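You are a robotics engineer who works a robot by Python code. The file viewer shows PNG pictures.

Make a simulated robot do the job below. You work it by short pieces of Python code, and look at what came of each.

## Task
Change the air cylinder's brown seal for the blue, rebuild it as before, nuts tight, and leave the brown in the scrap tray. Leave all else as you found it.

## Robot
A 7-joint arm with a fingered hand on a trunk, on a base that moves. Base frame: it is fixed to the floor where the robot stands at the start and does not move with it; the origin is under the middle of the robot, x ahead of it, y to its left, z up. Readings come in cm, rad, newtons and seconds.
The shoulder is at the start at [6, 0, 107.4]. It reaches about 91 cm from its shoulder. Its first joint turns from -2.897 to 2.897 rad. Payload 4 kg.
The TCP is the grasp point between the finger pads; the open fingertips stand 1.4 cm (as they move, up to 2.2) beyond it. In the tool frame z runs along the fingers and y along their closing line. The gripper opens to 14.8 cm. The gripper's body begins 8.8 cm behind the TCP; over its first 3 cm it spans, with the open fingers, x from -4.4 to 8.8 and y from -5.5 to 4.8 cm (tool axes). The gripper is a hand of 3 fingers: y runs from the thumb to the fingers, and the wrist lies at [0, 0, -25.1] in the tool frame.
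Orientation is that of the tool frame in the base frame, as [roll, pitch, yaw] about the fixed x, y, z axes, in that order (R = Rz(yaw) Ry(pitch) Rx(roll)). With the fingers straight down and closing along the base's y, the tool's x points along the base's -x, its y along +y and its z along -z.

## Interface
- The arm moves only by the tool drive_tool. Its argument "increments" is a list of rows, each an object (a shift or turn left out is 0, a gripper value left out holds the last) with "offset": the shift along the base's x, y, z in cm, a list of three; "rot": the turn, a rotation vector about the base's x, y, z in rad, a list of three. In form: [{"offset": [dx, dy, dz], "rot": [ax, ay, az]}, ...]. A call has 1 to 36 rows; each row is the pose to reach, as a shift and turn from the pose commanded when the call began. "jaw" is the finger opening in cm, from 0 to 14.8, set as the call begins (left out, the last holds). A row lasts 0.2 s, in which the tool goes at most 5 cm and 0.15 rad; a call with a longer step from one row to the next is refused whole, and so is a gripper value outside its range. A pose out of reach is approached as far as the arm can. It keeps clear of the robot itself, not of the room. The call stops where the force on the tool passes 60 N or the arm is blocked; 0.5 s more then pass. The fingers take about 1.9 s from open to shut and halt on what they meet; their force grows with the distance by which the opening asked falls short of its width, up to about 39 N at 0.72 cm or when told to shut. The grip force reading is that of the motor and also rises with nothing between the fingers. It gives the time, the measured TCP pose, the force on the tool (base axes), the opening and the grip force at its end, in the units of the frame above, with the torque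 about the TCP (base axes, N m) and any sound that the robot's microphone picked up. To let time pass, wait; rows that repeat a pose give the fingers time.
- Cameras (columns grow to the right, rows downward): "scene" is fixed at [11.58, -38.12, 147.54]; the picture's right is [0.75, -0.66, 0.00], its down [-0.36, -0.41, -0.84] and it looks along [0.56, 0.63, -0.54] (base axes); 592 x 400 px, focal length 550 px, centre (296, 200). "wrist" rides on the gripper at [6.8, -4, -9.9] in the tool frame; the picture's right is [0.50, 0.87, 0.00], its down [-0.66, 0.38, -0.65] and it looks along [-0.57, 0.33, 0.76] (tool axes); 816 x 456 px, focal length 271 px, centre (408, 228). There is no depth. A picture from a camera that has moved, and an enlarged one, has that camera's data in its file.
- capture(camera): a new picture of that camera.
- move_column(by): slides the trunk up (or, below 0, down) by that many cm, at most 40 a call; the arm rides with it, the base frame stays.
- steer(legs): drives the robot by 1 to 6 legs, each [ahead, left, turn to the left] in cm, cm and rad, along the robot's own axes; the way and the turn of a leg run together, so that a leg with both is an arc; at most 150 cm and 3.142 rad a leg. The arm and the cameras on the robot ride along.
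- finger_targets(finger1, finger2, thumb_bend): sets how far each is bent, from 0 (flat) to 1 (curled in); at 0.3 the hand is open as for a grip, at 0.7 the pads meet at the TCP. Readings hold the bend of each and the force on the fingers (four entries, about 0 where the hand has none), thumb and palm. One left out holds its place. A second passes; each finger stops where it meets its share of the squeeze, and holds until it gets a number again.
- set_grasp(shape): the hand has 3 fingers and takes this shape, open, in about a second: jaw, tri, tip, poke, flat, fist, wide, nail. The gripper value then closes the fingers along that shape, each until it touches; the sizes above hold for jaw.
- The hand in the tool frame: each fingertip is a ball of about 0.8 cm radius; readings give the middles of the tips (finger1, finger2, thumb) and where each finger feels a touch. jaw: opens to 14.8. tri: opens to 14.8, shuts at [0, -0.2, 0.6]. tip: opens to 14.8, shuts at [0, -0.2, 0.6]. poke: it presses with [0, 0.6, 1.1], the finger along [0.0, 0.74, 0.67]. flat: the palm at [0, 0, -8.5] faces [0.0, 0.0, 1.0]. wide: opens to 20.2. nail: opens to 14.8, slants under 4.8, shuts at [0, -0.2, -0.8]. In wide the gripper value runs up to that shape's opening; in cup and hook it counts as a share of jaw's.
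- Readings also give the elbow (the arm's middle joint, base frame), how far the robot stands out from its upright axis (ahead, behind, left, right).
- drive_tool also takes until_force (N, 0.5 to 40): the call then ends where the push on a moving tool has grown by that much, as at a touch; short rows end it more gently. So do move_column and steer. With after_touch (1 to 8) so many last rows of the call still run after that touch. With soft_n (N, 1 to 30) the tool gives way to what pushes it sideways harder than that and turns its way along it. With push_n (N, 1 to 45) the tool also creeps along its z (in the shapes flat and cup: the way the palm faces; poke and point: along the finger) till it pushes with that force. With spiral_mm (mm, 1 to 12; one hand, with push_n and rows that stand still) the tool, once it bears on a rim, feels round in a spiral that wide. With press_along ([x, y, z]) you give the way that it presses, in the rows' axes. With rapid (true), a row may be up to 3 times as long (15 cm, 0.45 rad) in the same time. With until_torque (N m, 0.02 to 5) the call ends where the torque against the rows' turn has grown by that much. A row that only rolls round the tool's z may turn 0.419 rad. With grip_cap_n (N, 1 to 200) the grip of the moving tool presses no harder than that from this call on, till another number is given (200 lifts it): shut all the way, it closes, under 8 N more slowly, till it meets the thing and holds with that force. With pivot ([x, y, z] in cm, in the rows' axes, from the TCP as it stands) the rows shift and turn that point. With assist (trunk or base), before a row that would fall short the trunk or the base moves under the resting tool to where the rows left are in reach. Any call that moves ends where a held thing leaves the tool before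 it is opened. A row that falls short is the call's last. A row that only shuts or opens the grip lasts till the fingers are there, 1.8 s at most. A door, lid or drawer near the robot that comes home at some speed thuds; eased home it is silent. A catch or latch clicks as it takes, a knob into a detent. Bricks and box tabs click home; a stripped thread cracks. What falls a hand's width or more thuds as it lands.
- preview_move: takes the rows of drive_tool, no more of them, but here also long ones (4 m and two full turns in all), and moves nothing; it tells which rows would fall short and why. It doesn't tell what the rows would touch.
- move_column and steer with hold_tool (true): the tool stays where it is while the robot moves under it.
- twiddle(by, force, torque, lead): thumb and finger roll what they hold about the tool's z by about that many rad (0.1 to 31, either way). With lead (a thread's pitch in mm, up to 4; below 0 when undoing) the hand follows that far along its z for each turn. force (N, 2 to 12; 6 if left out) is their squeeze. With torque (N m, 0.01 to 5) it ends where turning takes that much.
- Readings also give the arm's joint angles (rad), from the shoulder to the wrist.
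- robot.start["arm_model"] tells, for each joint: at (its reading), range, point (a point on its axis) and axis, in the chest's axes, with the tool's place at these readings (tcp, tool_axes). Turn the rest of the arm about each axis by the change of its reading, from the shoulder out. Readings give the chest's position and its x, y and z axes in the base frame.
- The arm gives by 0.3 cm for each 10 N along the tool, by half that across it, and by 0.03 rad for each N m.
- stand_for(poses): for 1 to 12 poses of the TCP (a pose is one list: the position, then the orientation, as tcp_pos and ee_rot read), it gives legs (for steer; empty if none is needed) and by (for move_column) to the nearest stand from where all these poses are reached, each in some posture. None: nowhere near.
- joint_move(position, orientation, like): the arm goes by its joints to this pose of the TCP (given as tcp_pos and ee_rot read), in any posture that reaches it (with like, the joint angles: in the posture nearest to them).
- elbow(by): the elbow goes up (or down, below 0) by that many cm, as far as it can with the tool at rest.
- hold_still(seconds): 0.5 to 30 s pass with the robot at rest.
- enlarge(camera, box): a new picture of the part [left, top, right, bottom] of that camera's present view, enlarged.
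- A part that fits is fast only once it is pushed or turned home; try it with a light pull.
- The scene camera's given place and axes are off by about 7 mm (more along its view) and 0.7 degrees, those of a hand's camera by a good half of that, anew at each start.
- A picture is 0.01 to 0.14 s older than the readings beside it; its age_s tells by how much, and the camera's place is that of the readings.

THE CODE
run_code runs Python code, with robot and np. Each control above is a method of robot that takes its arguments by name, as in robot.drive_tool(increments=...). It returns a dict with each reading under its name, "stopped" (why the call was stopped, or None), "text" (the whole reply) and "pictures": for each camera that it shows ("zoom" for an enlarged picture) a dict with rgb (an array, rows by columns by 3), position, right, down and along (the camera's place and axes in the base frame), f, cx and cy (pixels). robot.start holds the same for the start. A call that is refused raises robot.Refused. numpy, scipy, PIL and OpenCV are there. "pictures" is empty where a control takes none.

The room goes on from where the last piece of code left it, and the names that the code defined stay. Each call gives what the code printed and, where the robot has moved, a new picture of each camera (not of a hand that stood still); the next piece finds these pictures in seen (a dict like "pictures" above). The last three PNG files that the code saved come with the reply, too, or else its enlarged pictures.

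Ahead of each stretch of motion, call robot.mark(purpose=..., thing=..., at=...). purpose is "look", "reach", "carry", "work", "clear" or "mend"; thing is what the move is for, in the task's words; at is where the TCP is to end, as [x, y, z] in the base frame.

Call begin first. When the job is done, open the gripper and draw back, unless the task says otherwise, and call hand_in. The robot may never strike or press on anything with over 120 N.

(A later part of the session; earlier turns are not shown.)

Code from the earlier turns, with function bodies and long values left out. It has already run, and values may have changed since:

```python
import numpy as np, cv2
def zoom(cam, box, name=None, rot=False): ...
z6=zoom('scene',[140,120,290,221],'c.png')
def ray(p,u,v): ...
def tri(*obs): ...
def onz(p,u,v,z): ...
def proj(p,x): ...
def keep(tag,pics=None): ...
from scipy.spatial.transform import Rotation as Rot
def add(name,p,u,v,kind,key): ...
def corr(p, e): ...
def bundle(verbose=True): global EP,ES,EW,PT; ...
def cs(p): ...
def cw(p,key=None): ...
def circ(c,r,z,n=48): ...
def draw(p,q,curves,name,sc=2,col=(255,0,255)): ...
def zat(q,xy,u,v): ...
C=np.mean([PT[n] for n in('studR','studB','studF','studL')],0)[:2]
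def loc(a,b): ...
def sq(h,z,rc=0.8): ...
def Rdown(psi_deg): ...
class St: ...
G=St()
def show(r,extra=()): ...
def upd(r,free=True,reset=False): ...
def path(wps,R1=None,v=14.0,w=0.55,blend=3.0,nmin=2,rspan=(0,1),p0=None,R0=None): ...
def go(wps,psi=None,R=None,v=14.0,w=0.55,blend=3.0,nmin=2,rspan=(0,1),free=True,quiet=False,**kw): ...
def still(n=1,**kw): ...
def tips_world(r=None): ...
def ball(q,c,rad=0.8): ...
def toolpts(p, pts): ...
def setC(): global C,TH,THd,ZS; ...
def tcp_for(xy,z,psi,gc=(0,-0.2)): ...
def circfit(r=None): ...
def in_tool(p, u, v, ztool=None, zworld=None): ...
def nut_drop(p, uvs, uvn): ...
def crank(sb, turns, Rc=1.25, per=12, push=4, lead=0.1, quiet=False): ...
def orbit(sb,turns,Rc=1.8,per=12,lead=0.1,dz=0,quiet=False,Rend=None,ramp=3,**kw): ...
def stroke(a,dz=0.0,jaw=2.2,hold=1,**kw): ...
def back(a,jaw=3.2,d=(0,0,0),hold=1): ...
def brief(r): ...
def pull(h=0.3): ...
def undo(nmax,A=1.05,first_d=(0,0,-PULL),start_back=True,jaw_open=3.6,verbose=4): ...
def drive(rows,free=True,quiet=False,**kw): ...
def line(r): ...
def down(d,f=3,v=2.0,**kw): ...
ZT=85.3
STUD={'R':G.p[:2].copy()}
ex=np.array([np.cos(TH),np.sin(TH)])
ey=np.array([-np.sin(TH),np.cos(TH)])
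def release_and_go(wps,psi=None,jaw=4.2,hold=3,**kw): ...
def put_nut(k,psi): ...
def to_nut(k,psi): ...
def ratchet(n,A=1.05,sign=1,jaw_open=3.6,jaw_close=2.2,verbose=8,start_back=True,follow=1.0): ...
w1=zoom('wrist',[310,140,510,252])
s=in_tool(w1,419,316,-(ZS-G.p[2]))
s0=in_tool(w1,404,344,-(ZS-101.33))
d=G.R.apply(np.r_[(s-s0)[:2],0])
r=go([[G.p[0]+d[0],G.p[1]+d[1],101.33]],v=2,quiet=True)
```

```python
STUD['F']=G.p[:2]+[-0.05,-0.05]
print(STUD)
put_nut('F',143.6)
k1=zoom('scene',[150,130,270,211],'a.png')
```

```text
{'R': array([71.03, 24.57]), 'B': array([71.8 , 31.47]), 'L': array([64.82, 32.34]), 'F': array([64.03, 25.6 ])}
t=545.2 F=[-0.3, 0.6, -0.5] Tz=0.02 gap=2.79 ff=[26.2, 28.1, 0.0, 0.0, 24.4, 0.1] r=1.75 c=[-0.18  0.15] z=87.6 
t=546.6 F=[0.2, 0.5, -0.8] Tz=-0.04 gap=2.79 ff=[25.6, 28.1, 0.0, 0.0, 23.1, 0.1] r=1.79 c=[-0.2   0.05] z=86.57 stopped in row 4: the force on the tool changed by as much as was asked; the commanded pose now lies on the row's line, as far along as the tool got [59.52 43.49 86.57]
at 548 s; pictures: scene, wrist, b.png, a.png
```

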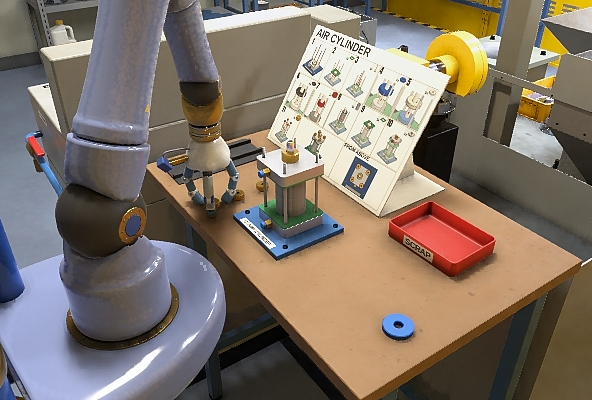

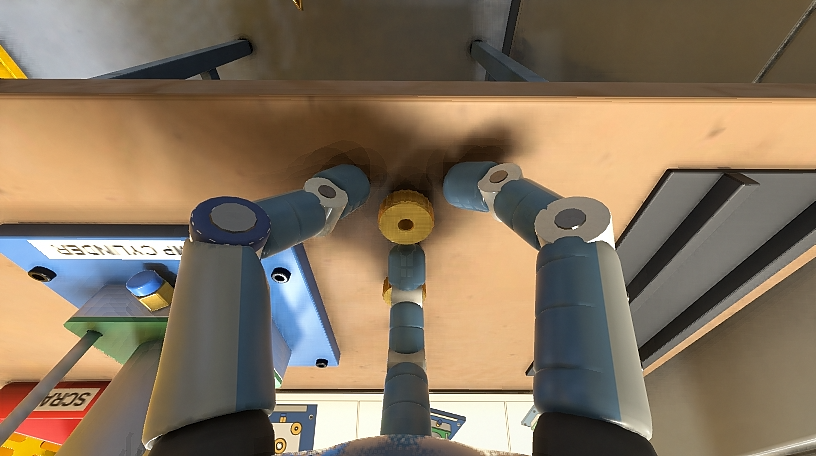

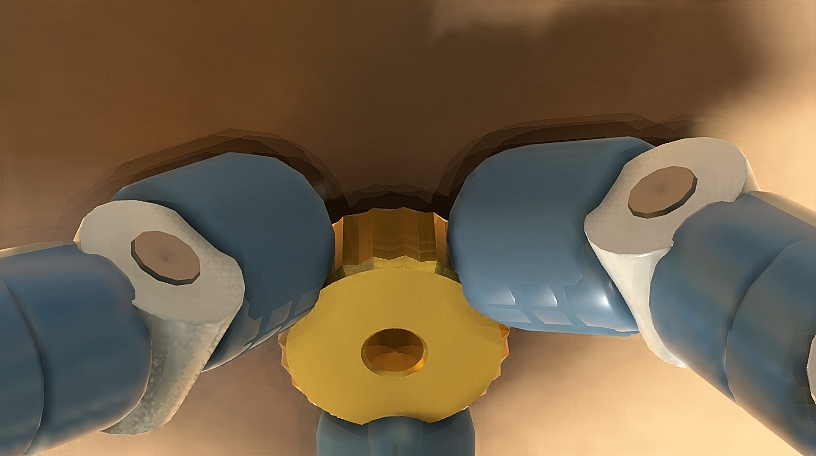

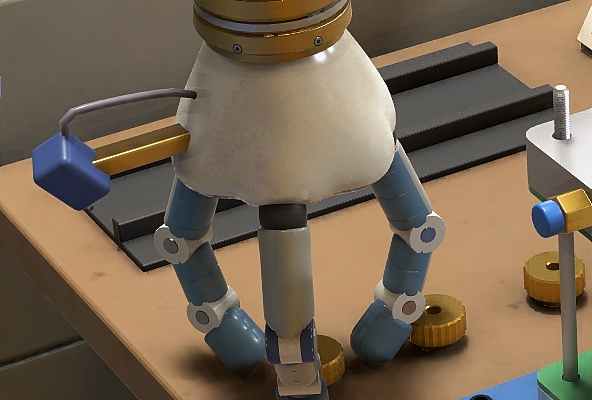

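```python
def tolocal(x): d=np.array(x[:2])-C;return np.array([d@ex,d@ey,x[2]]).round(2)
C=np.mean(list(STUD.values()),0);print(C)
q=cs(z6)
print('mat',[tolocal(onz(q,*uv,ZT+.25)) for uv in [(77,172),(156,254),(415,74)]])
b1=onz(q,136,235,ZT+.3);b2=onz(q,97,192,ZT+.3);print(tolocal(b1),tolocal(b2),zat(q,b1,136,221),zat(q,b2,97,179))
Wn=seen['wrist'];k2=zoom('wrist',[640,150,816,248],'a.png')
q=cs(k1)
for h in (1.2,1.3):
    print('far ends',tolocal(onz(q,553,89,ZT+h)),tolocal(onz(q,497,46,ZT+h)),'near',tolocal(onz(q,113,219,ZT+h)),tolocal(onz(q,120,226,ZT+h)))
robot.mark(purpose='reach',thing='cap',at=[*C,101.35])
p=G.p.copy()
r=go([[p[0],p[1],107.5],[*C,107.5],[*C,101.35]],psi=143.6,v=12,blend=[5,2.0],jaw=4.7)
w1=zoom('wrist',[280,120,540,265],'b.png');keep('cap0');print(proj(cw(w1),[*C,103.5]))
k3=zoom('scene',[240,120,340,187],'c.png')
```

```text
[67.92 28.5 ]
mat [array([-11.76,  37.32,  85.55]), array([-11.79,  26.07,  85.55]), array([11.1 , 37.22, 85.55])]
[-11.89  28.53  85.6 ] [-11.76  34.33  85.6 ] (np.float64(86.49), 0.11) (np.float64(86.45), 0.11)
far ends [11.04 28.86 86.5 ] [11.14 34.42 86.5 ] near [-11.82  29.27  86.5 ] [-11.81  28.52  86.5 ]
far ends [10.94 28.69 86.6 ] [11.04 34.25 86.6 ] near [-11.88  29.11  86.6 ] [-11.87  28.35  86.6 ]
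t=552.0 p=[67.71, 28.39, 101.47] cmd=[ 67.85  28.46 101.39] rpy=[180.    0.1 143.9] F=[0.6, 0.3, -0.1] T=[0.0, -0.06, 0.04] gap=4.71 ff=[0.0, 0.0, 0.1, 0.1] tips=[[2.72, 1.64, 0.48], [-2.76, 1.62, 0.6], [-0.01, -3.13, 0.52]] j7=-0.77
[399.08 419.58]
at 552 s; pictures: scene, wrist, a.png, b.png, c.png
```

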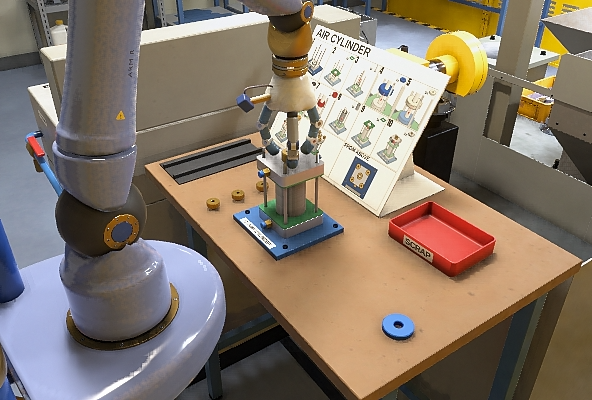

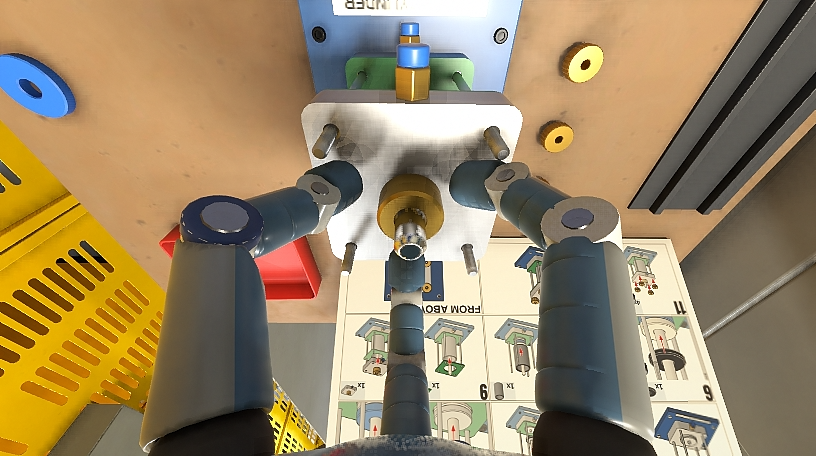

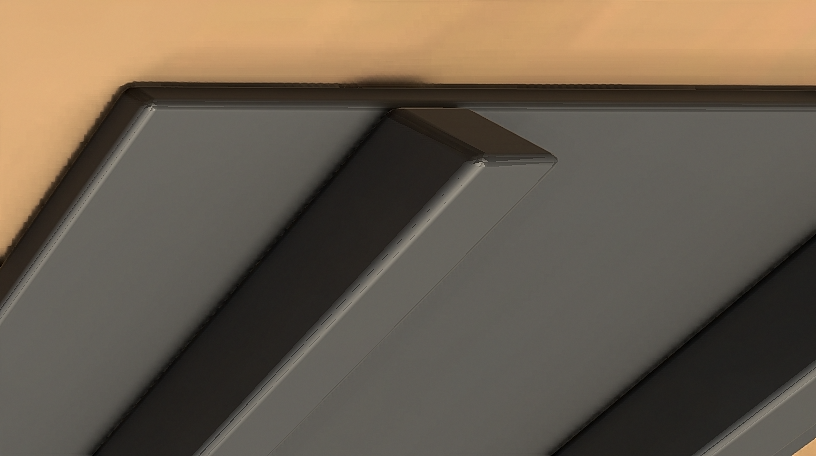

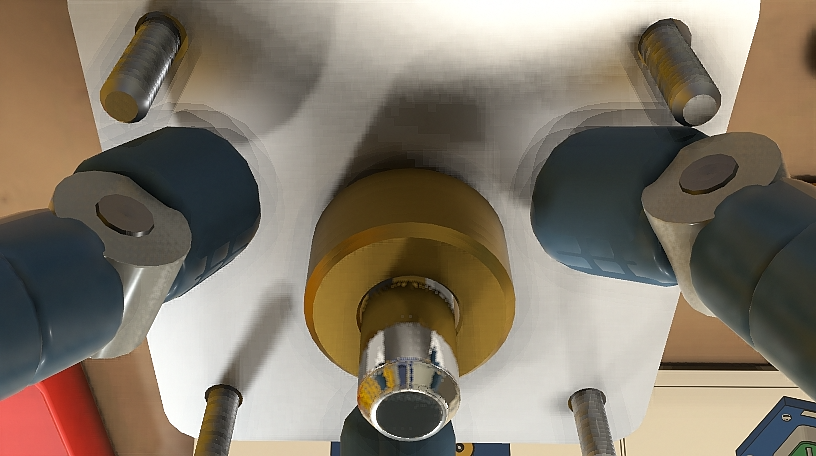

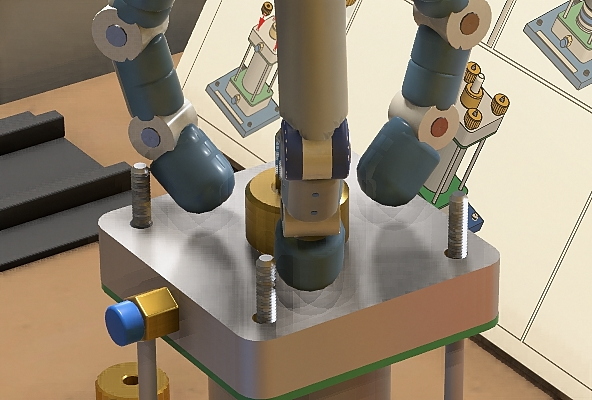

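```python
robot.mark(purpose='carry',thing='cap',at=[*loc(6,-14.5),90])
r=still(1,jaw=2.55,free=False);print(circfit())
CAP_HOME=(G.p.copy(),G.R)
ref_cap=zoom('wrist',[280,70,540,290],'b.png');keep('caphome')
r=drive([dict(offset=[0,0,z]) for z in (0.1,0.3,0.6,1.0,1.5,2.0,2.6,3.2,3.2,3.2,3.2)],free=False)
k3=zoom('scene',[230,110,350,191],'c.png')
```

```text
t=553.1 p=[68.05, 28.41, 102.14] cmd=[ 67.85  28.46 101.39] rpy=[179.6   0.5 144. ] F=[3.4, -1.0, 10.3] T=[0.0, 0.19, 0.0] gap=2.89 ff=[19.5, 13.3, 15.5, 0.0] tips=[[1.11, 0.88, 0.09], [-0.84, 0.55, -0.01], [0.02, -1.09, -0.05]] j7=-0.773 mean force=[1.11, 0.07, 4.21] touch=[[0.72, 0.5, 0.22], [-0.32, 0.34, 0.05], [0.08, -0.6, -0.03]]
(array([0.24, 0.07]), np.float64(1.1841040110121475), np.float64(0.01))
t=554.6 p=[67.99, 28.55, 102.59] cmd=[ 67.99  28.55 102.59] rpy=[180.    0.1 143.9] F=[0.2, -0.6, -0.1] T=[0.02, -0.01, -0.03] gap=2.41 ff=[0.0, 0.1, 0.1, 0.1] tips=[[1.86, 0.98, 0.65], [-1.74, 0.92, 0.58], [0.01, -2.0, 0.58]] j7=-0.768 STOP:stopped in row 6: the held thing left the tool; the commanded pose is now the measured one
at 555 s; pictures: scene, wrist, b.png, c.png
```

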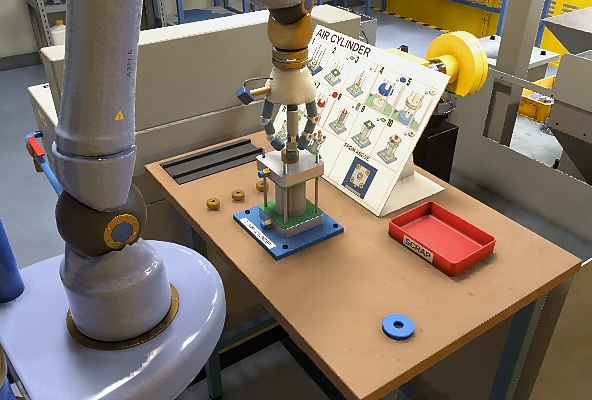

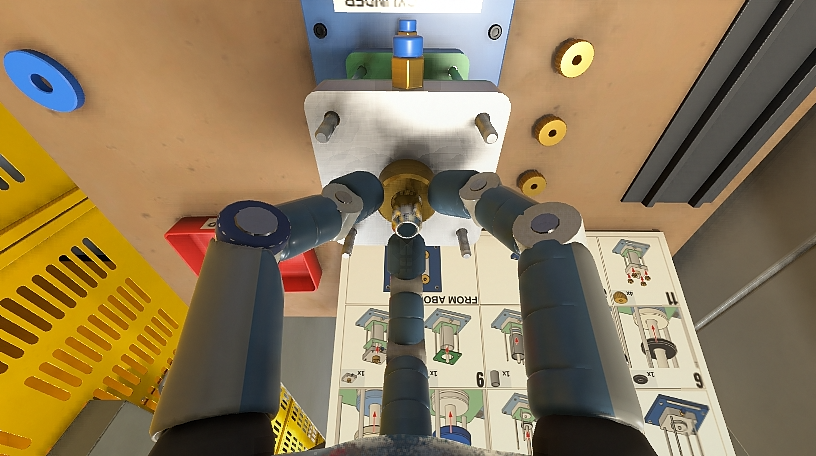

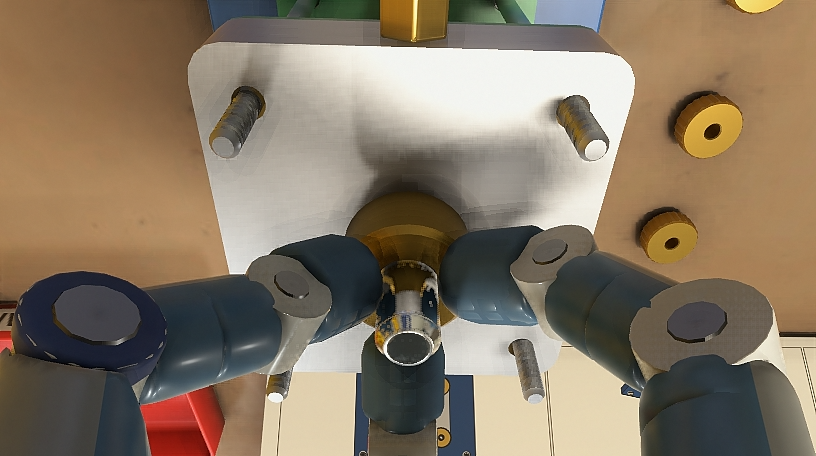

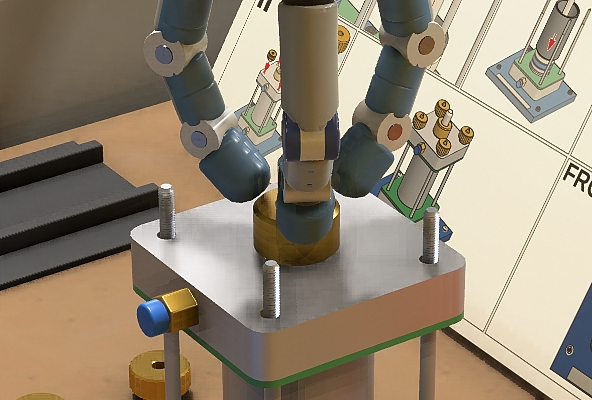

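```python
robot.mark(purpose='mend',thing='cap',at=[*C,101.15])
G.R=Rdown(143.75);G.nr=4
G.p=np.array([67.93,28.5,102.6]);G.n=2
r=still(1,jaw=4.4,free=True,quiet=True);print(brief(r))
r=go([[*C,100.9]],v=2,until_force=3)
r=still(1,jaw=2.6,grip_cap_n=10,free=False);print(circfit())
ref_cap=zoom('wrist',[280,70,540,290],'b.png')
k3=zoom('scene',[240,120,340,187],'c.png')
```

```text
t=555.4 F=[-1.0, -0.7, -0.4] Tz=-0.03 gap=4.22 ff=[0.1, 0.0, 0.0, 0.0, 0.0, 0.0] r=3.02 c=[-0.02  0.01] z=102.57 
t=557.6 p=[67.88, 28.48, 101.03] cmd=[ 67.92  28.5  101.03] rpy=[180.    0.1 143.9] F=[0.2, -0.1, 1.5] T=[0.01, 0.0, -0.01] gap=4.32 ff=[0.1, 0.0, 0.0, 0.1] tips=[[2.62, 1.48, 0.55], [-2.63, 1.52, 0.61], [0.03, -3.01, 0.65]] j7=-0.766 STOP:stopped in row 5: the force on the tool changed by as much as was asked; the commanded pos
t=559.1 p=[68.04, 28.33, 101.44] cmd=[ 67.92  28.5  101.03] rpy=[180.    0.1 143.9] F=[3.9, 0.1, 3.0] T=[0.34, 0.38, -0.01] gap=2.86 ff=[6.8, 3.0, 2.8, 0.1] tips=[[1.55, 1.22, 0.55], [-1.45, 0.9, 0.3], [-0.02, -1.84, 0.4]] j7=-0.771 mean force=[1.08, -0.3, 4.19] touch=[[1.56, 0.98, 0.67], [-1.02, 0.71, 0.24], [0.14, -1.43, 0.39]]
(array([ 0.16, -0.  ]), np.float64(1.8478711951716598), np.float64(0.4166666666666667))
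at 559 s; pictures: scene, wrist, b.png, c.png
```

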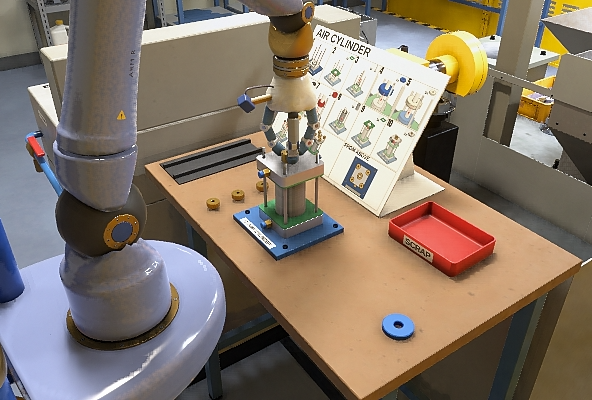

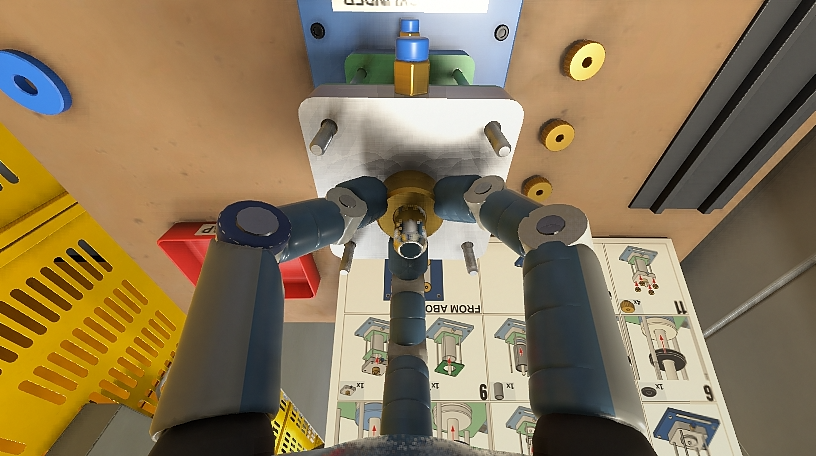

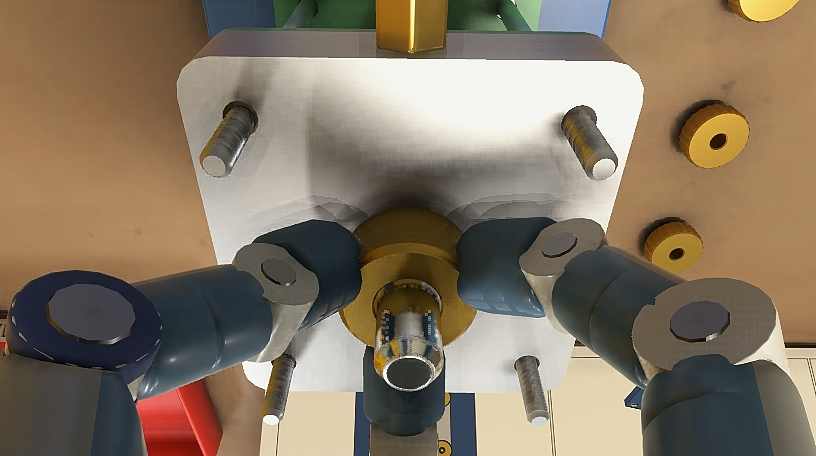

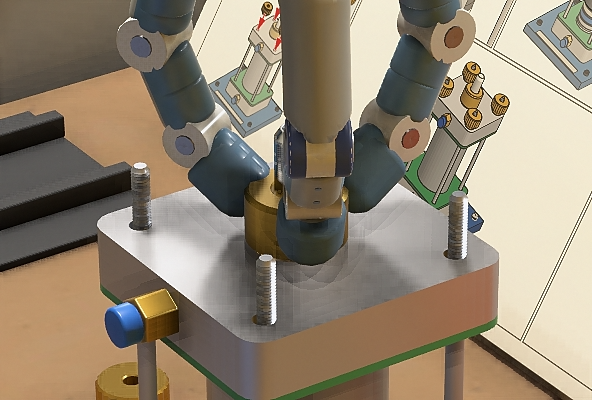

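```python
for i in range(2):
    r=robot.hold_still(seconds=0.6);G.last=r;print(line(r),r['finger_force'],r['bend'])
x=zoom('wrist',[340,150,476,226],'b.png')
k3=zoom('scene',[240,120,340,187],'c.png')
```

```text
t=559.7 p=[68.07, 28.41, 101.56] cmd=[ 67.92  28.5  101.03] rpy=[-180.     0.3  143.8] F=[2.7, -1.8, 17.0] T=[-0.08, 0.01, 0.0] gap=2.85 ff=[8.2, 8.5, 13.9, 0.0] tips=[[1.55, 1.22, 0.55], [-1.45, 0.9, 0.3], [-0.02, -1.59, 0.32]] j7=-0.768 mean force=[4.04, -1.59, 15.08] touch=[[1.52, 0.88, 0.82], [-1.08, 0.8, 0.82], [-0.03, -1.39, 0.37]] 10.2 [0.64, 0.67, 0.63]
t=560.3 p=[68.07, 28.4, 101.58] cmd=[ 67.92  28.5  101.03] rpy=[-180.     0.4  143.8] F=[3.7, -1.6, 17.1] T=[-0.06, -0.02, -0.02] gap=2.82 ff=[8.0, 9.3, 13.0, 0.0] tips=[[1.55, 1.22, 0.55], [-1.45, 0.9, 0.3], [-0.02, -1.59, 0.32]] j7=-0.766 mean force=[3.29, -1.49, 16.07] touch=[[1.53, 0.85, 0.89], [-1.09, 0.79, 0.85], [-0.03, -1.39, 0.39]] 9.7 [0.64, 0.67, 0.63]
at 560 s; pictures: scene, wrist, b.png, c.png
```

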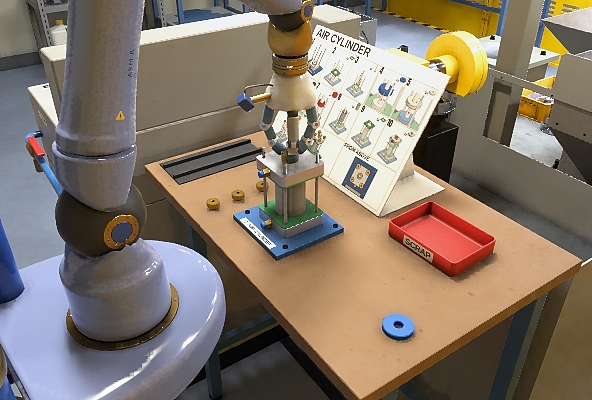

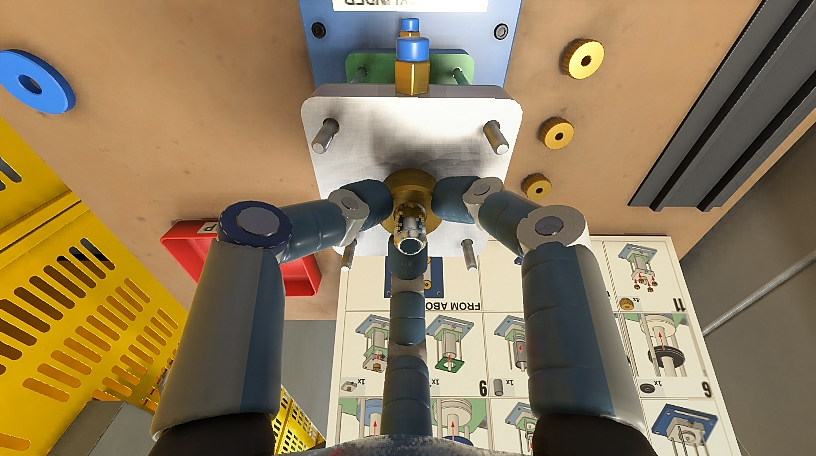

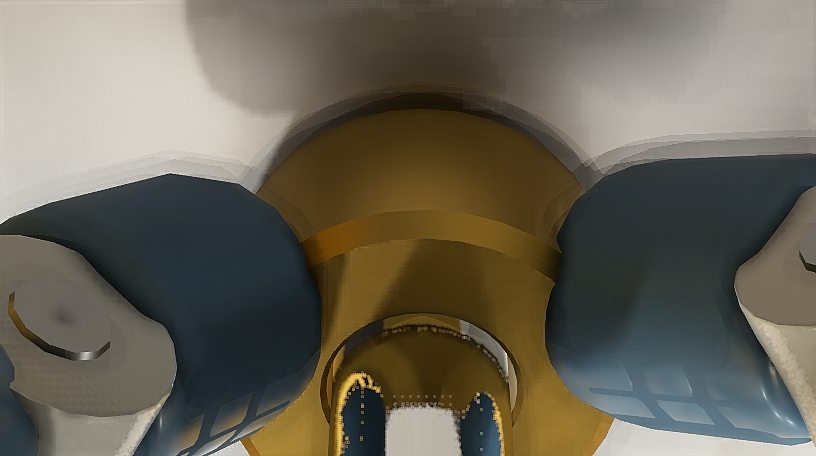

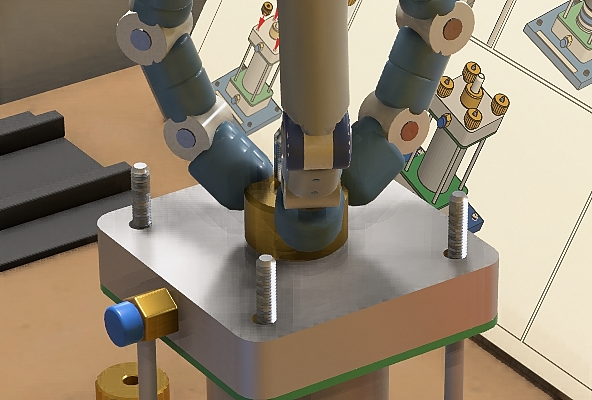

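```python
robot.mark(purpose='mend',thing='cap',at=[*C,99.4])
r=drive([dict(offset=[0,0,z]) for z in (0.5,1.2,1.9,2.3)],jaw=4.6,quiet=True);print(brief(r))
r=drive([dict(offset=[0,0,0])]*5+path([[*C,99.4]],v=4),jaw=12.6,until_force=4)
x=zoom('wrist',[200,60,620,295],'b.png')
k3=zoom('scene',[220,100,370,201],'c.png')
```

```text
t=562.1 F=[0.7, 0.2, 0.3] Tz=0.0 gap=4.55 ff=[0.1, 0.0, 0.0, 0.0, 0.0, 0.0] r=3.02 c=[-0.04 -0.04] z=103.29 
t=566.2 p=[68.04, 28.37, 99.58] cmd=[67.95 28.46 99.45] rpy=[180.   -0.1 143.9] F=[-0.8, -0.5, 0.1] T=[0.02, -0.02, -0.01] gap=12.51 ff=[0.1, 0.0, 0.0, 0.0] tips=[[6.07, 3.58, 0.57], [-6.11, 3.49, 0.57], [-0.03, -7.12, 0.59]] j7=-0.761
at 566 s; pictures: scene, wrist, b.png, c.png
```

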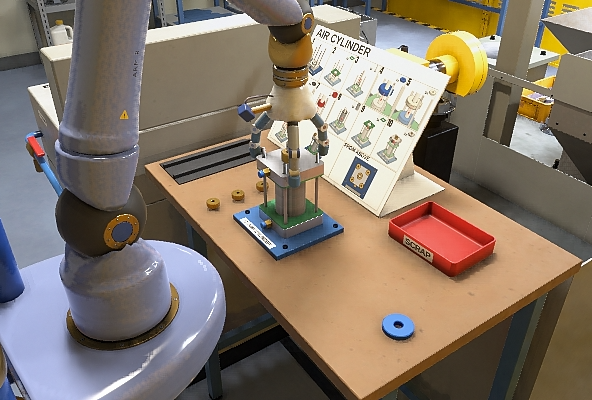

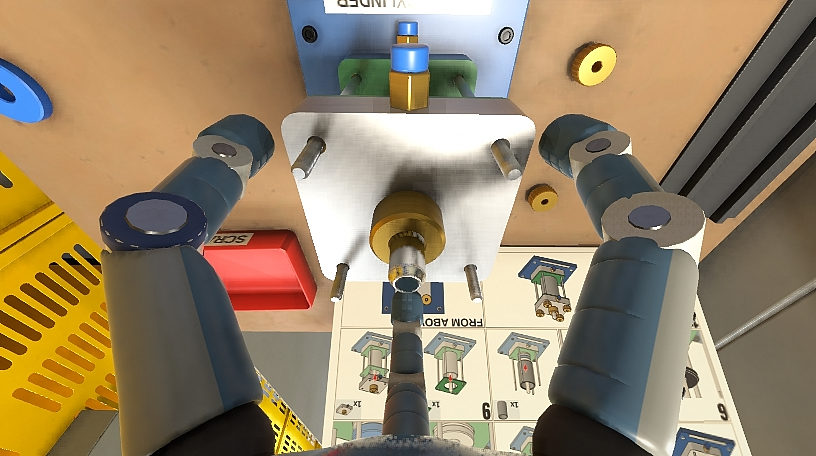

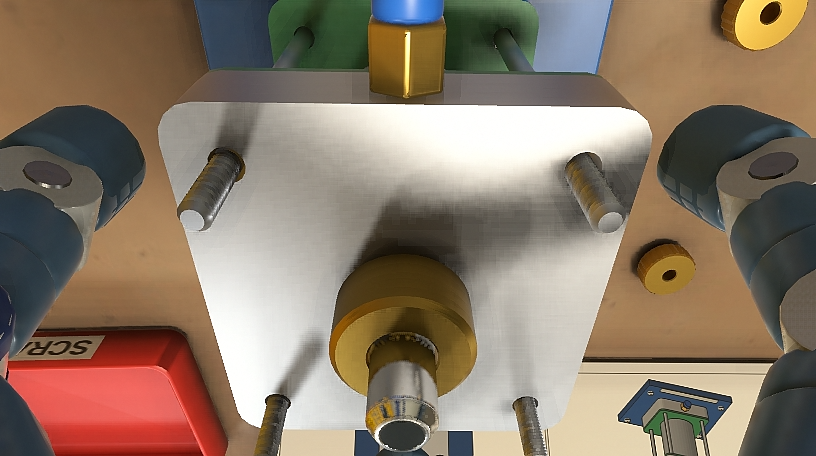

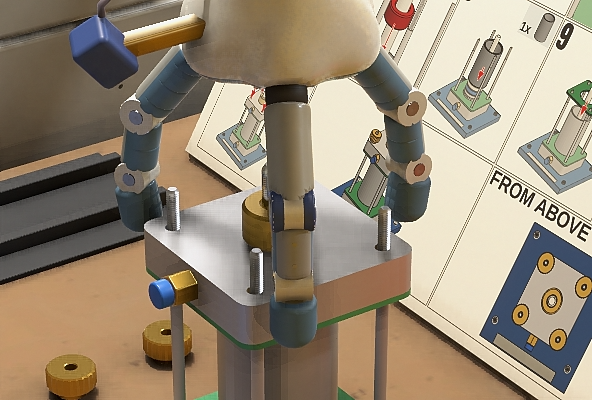

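```python
robot.mark(purpose='reach',thing='cap',at=list(G.p))
r=still(1,jaw=8.4,grip_cap_n=15,free=False)
r=robot.hold_still(seconds=0.5);G.last=r;print(line(r),r['finger_force'],r['bend'])
ref_cap=zoom('wrist',[200,60,620,295],'b.png')
k3=zoom('scene',[220,100,370,201],'c.png')
```

```text
t=567.3 p=[68.1, 28.47, 99.55] cmd=[67.95 28.46 99.45] rpy=[180.   -0.1 144.1] F=[2.2, 0.5, 0.7] T=[0.2, 0.26, -0.04] gap=9.52 ff=[2.6, 0.3, 0.4, 0.0] tips=[[5.18, 3.11, 0.6], [-4.35, 2.47, 0.6], [0.05, -5.71, 0.56]] j7=-0.77 mean force=[1.44, -0.8, 0.71] touch=[[4.9, 2.84, 0.63], None, None]
t=567.8 p=[68.72, 28.22, 99.71] cmd=[67.95 28.46 99.45] rpy=[179.8   0.8 145.1] F=[15.8, -2.8, 2.4] T=[0.59, 0.91, 0.12] gap=8.5 ff=[15.5, 8.3, 11.0, 0.1] tips=[[4.14, 3.46, 0.5], [-3.52, 2.02, 0.5], [0.02, -5.42, 0.68]] j7=-0.777 mean force=[14.23, -4.26, 2.98] touch=[[4.05, 3.35, 0.41], [-3.27, 1.94, 0.48], [0.1, -5.23, 0.65]] 11.9 [0.45, 0.53, 0.45]
at 568 s; pictures: scene, wrist, b.png, c.png
```

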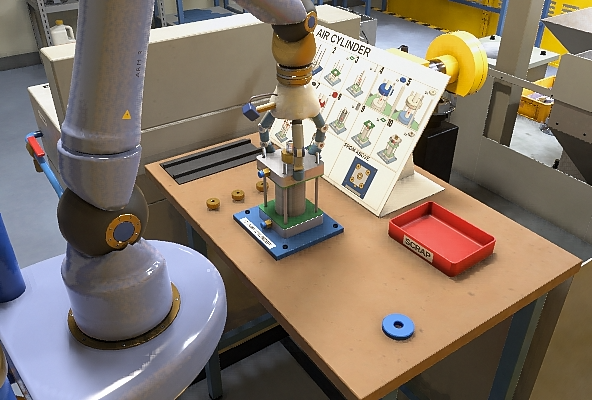

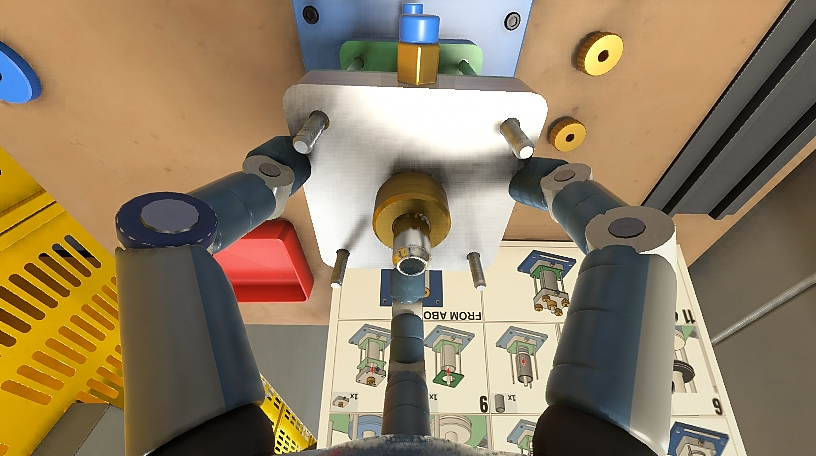

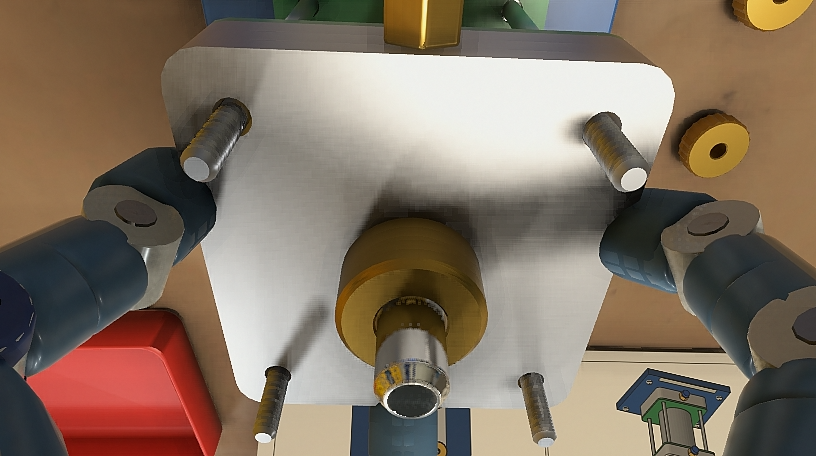

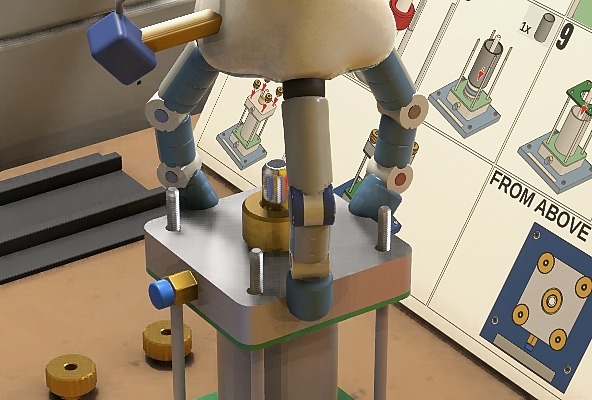

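```python
r=still(3,jaw=10.0,grip_cap_n=6,free=False)
r=robot.hold_still(seconds=0.5);G.last=r;print(line(r),r['finger_force'],r['bend'])
ref_cap=zoom('wrist',[200,60,620,295],'b.png')
k3=zoom('scene',[220,100,370,201],'c.png')
```

```text
t=570.5 p=[68.7, 28.34, 99.99] cmd=[67.95 28.46 99.45] rpy=[179.6   0.4 145.1] F=[5.9, -4.0, 1.6] T=[-0.29, -0.21, 0.58] gap=9.56 ff=[0.0, 0.0, 0.0, 0.1] tips=[[4.92, 3.23, 0.56], [-4.2, 2.42, 0.68], [-0.01, -5.59, 0.6]] j7=-0.792 mean force=[1.24, -0.28, 11.24]
t=571.3 p=[68.67, 28.33, 99.96] cmd=[67.95 28.46 99.45] rpy=[179.7   0.3 145.1] F=[6.0, -6.2, 1.6] T=[-0.37, -0.43, 0.71] gap=9.6 ff=[0.1, 0.1, 0.0, 0.0] tips=[[5.11, 3.18, 0.55], [-4.53, 2.65, 0.63], [-0.01, -5.59, 0.6]] j7=-0.792 mean force=[3.14, -1.46, 1.2] 1.3 [0.42, 0.46, 0.44]
at 571 s; pictures: scene, wrist, b.png, c.png
```

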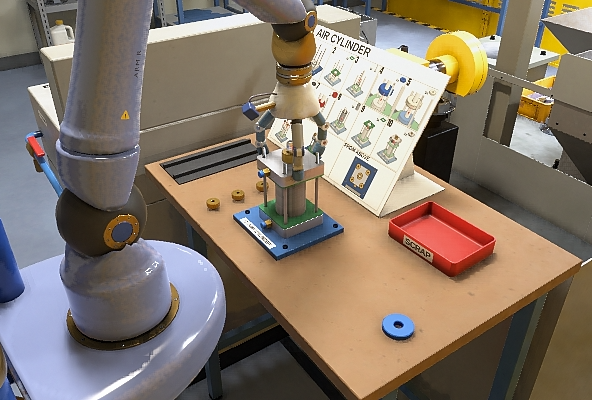

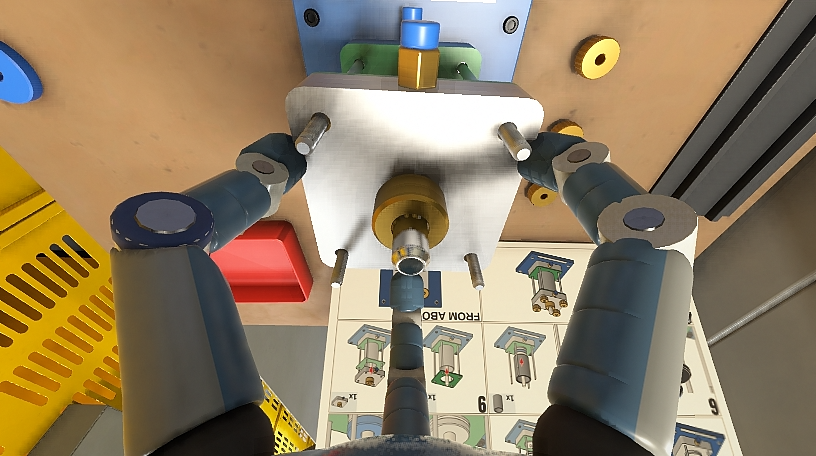

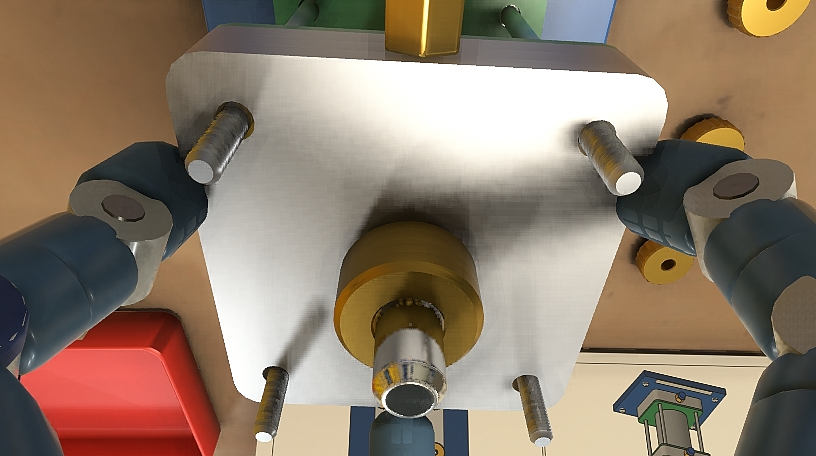

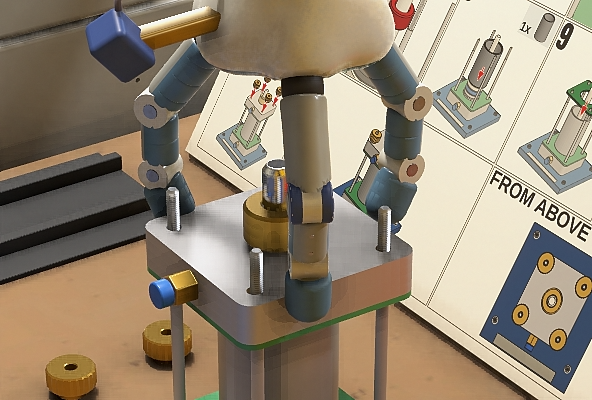

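```python
r=still(3,jaw=12.4,grip_cap_n=200,free=False)
print(r['text'])
ref_cap=zoom('wrist',[200,60,620,295],'b.png')
```

```text
t=573.8 p=[68.74, 28.3, 99.95] cmd=[67.95 28.46 99.45] rpy=[179.9   0.  145.5] F=[-0.6, -0.3, 0.1] T=[0.01, -0.01, -0.01] gap=12.22 ff=[0.0, 0.1, 0.1, 0.0] tips=[[6.01, 3.53, 0.54], [-6.18, 3.48, 0.67], [-0.09, -6.99, 0.53]] j7=-0.799 mean force=[0.52, -0.3, 0.36]
time: 573.8
tcp_pos: [68.74, 28.3, 99.95]
ee_rot: [3.139, 0.0, 2.54]
ft_force: [-0.6, -0.3, 0.1]
mean force: [0.52, -0.3, 0.36]
torque: [0.01, -0.01, -0.01]
finger_gap: 12.22
finger_force: 0.1
shape: tip
bend: [0.37, 0.37, 0.37]
finger forces: [0.0, 0.1, 0.0, 0.0, 0.1, 0.0]
fingertips: [[6.01, 3.53, 0.54], [-6.18, 3.48, 0.67], [-0.09, -6.99, 0.53]]
joint angles: [-0.042, 0.18, 0.12, 1.979, -0.023, 0.981, -0.799]
elbow: [40.16, 23.44, 139.73]
joints allow a turn about the tool's z of: [3.84, -2.269]
trunk travel left (down, up): [-50.9, 8.1]
robot x, y, heading: [24.73, 22.63, -0.002]
stands out: [52.6, 30.8, 32.9, 28.8]
chest position: [24.63, 22.69, 107.29]
chest axes: [[1.0, -0.0057, 0.0], [0.0057, 1.0, -0.0001], [0.0, 0.0001, 1.0]]
at 574 s; pictures: scene, wrist, b.png
```

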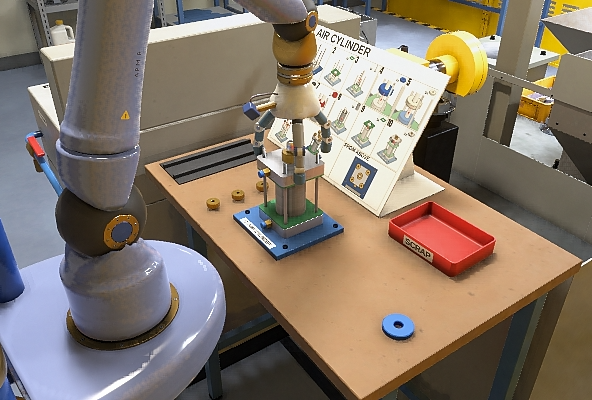

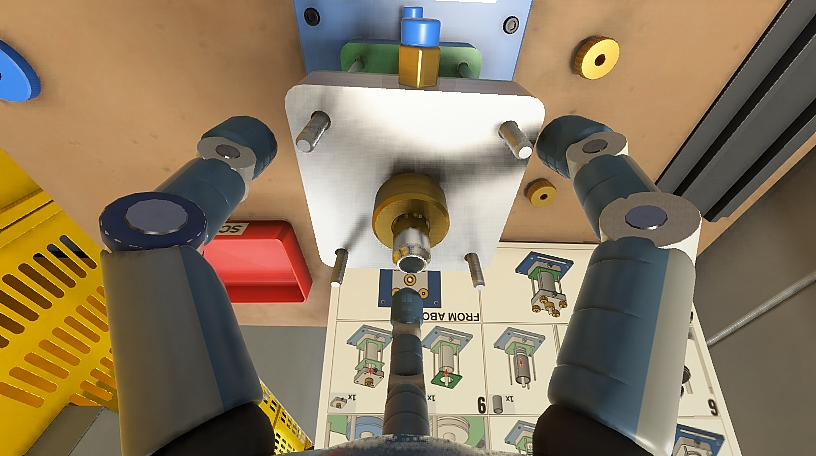

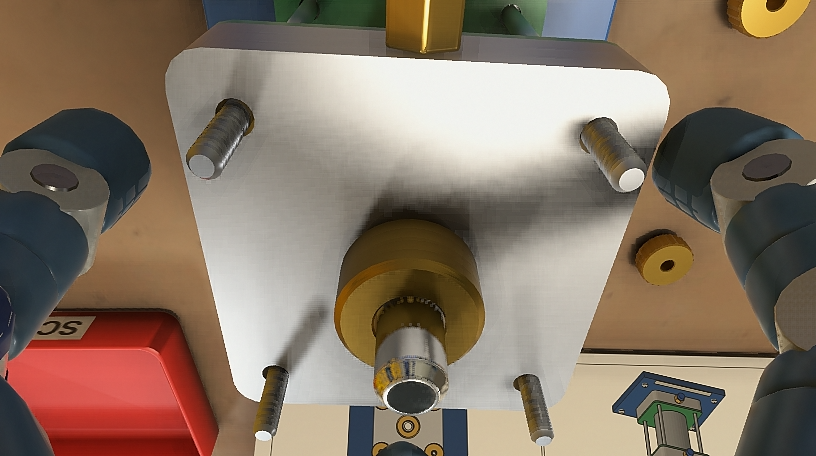

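```python
G.p=np.array([68.72,28.32,99.96]);G.n=3;G.R=Rot.from_euler('xyz',[3.139,0.001,2.537]);G.nr=2
tg=np.r_[C-0.2*ex,99.2]
robot.mark(purpose='mend',thing='cap',at=list(tg))
r=go([tg],psi=143.6,v=2.5)
def bend(rad): return float(0.3+(8.17-rad)/18.4)
def fingers(r1=None,r2=None,rt=None,quiet=False):
    kw={k:bend(v) for k,v in (('finger1',r1),('finger2',r2),('thumb_bend',rt)) if v is not None}
    r=robot.finger_targets(**kw);G.last=r
    if not quiet: print(line(r),r['finger_force'],r['bend'])
    return r
r=fingers(5.75,5.15,5.75)
ref_cap=zoom('wrist',[200,60,620,295],'b.png')
k3=zoom('scene',[220,100,370,201],'c.png')
```

```text
t=574.7 p=[66.88, 28.68, 98.8] cmd=[67.51 28.56 99.1 ] rpy=[-179.7    0.2  142.3] F=[0.0, 0.4, 0.1] T=[0.01, -0.02, 0.02] gap=12.22 ff=[0.0, 0.0, 0.1, 0.0] tips=[[6.01, 3.53, 0.54], [-6.18, 3.48, 0.67], [-0.09, -6.99, 0.53]] j7=-0.719
t=575.9 p=[66.92, 28.5, 98.72] cmd=[67.51 28.56 99.1 ] rpy=[-179.8    0.1  142.6] F=[2.0, -2.6, 1.0] T=[-0.09, 0.06, 0.14] gap=8.79 ff=[9.2, 8.6, 13.7, 0.0] tips=[[5.2, 3.2, 0.42], [-5.01, 3.07, 0.45], [0.05, -5.69, 0.42]] j7=-0.728 mean force=[1.87, -1.23, 0.05] touch=[[4.88, 2.76, 0.54], [-4.85, 2.89, 0.49], [0.2, -5.4, 0.42]] 15.5 [0.42, 0.43, 0.44]
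at 576 s; pictures: scene, wrist, b.png, c.png
```

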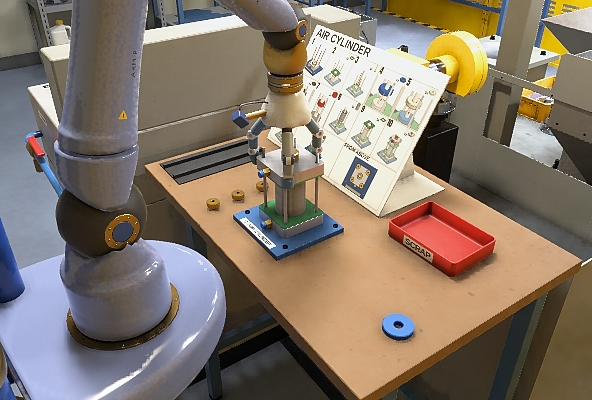

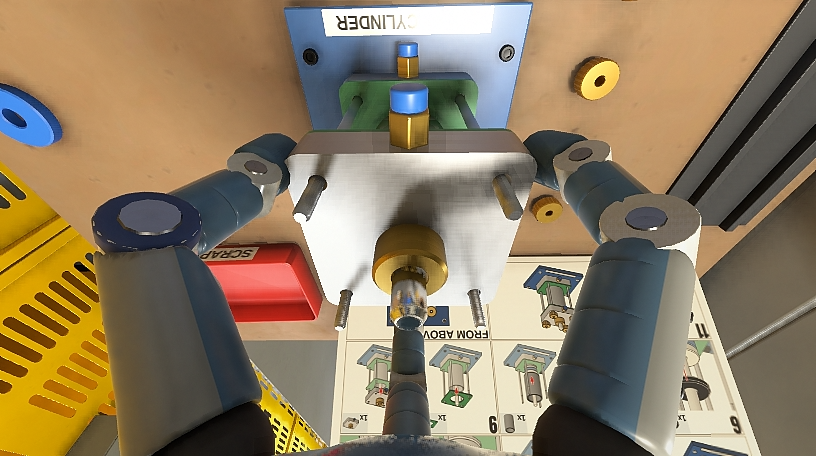

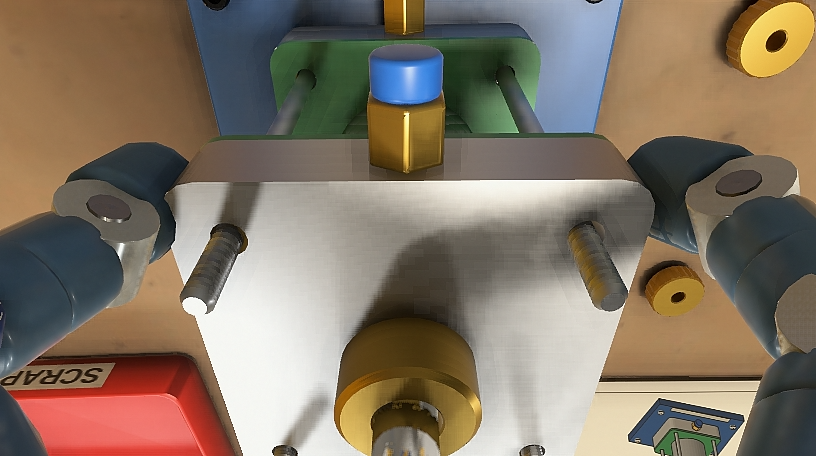

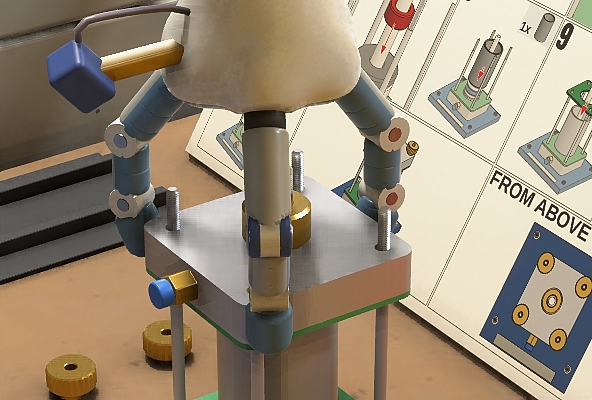

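```python
G.p=np.array([66.92,28.6,98.72]);G.n=3;G.R=Rot.from_euler('xyz',np.radians([-179.85,0.1,142.4]));G.nr=3
CAP_HOME=(G.p.copy(),G.R);keep('caphome')
robot.mark(purpose='carry',thing='cap',at=[*loc(5,-14.5),87.5])
r=drive([dict(offset=[0,0,z]) for z in (0.1,0.3,0.6,0.9,1.2,1.5,1.5,1.5,1.5)],free=False)
x=zoom('wrist',[200,60,620,295],'b.png')
k3=zoom('scene',[220,100,370,201],'c.png')
```

```text
t=577.8 p=[67.05, 28.52, 99.92] cmd=[ 66.92  28.6  100.22] rpy=[-179.7    0.   142.6] F=[1.0, -4.1, -7.3] T=[-0.08, 0.0, 0.22] gap=8.8 ff=[9.7, 7.2, 15.1, 0.0] tips=[[5.2, 3.2, 0.42], [-5.01, 3.07, 0.45], [0.04, -5.65, 0.55]] j7=-0.73 mean force=[1.29, -3.92, -7.71] touch=[[4.88, 2.76, 0.49], [-4.72, 2.95, 0.51], [0.25, -5.4, 0.63]]
at 578 s; pictures: scene, wrist, b.png, c.png
```

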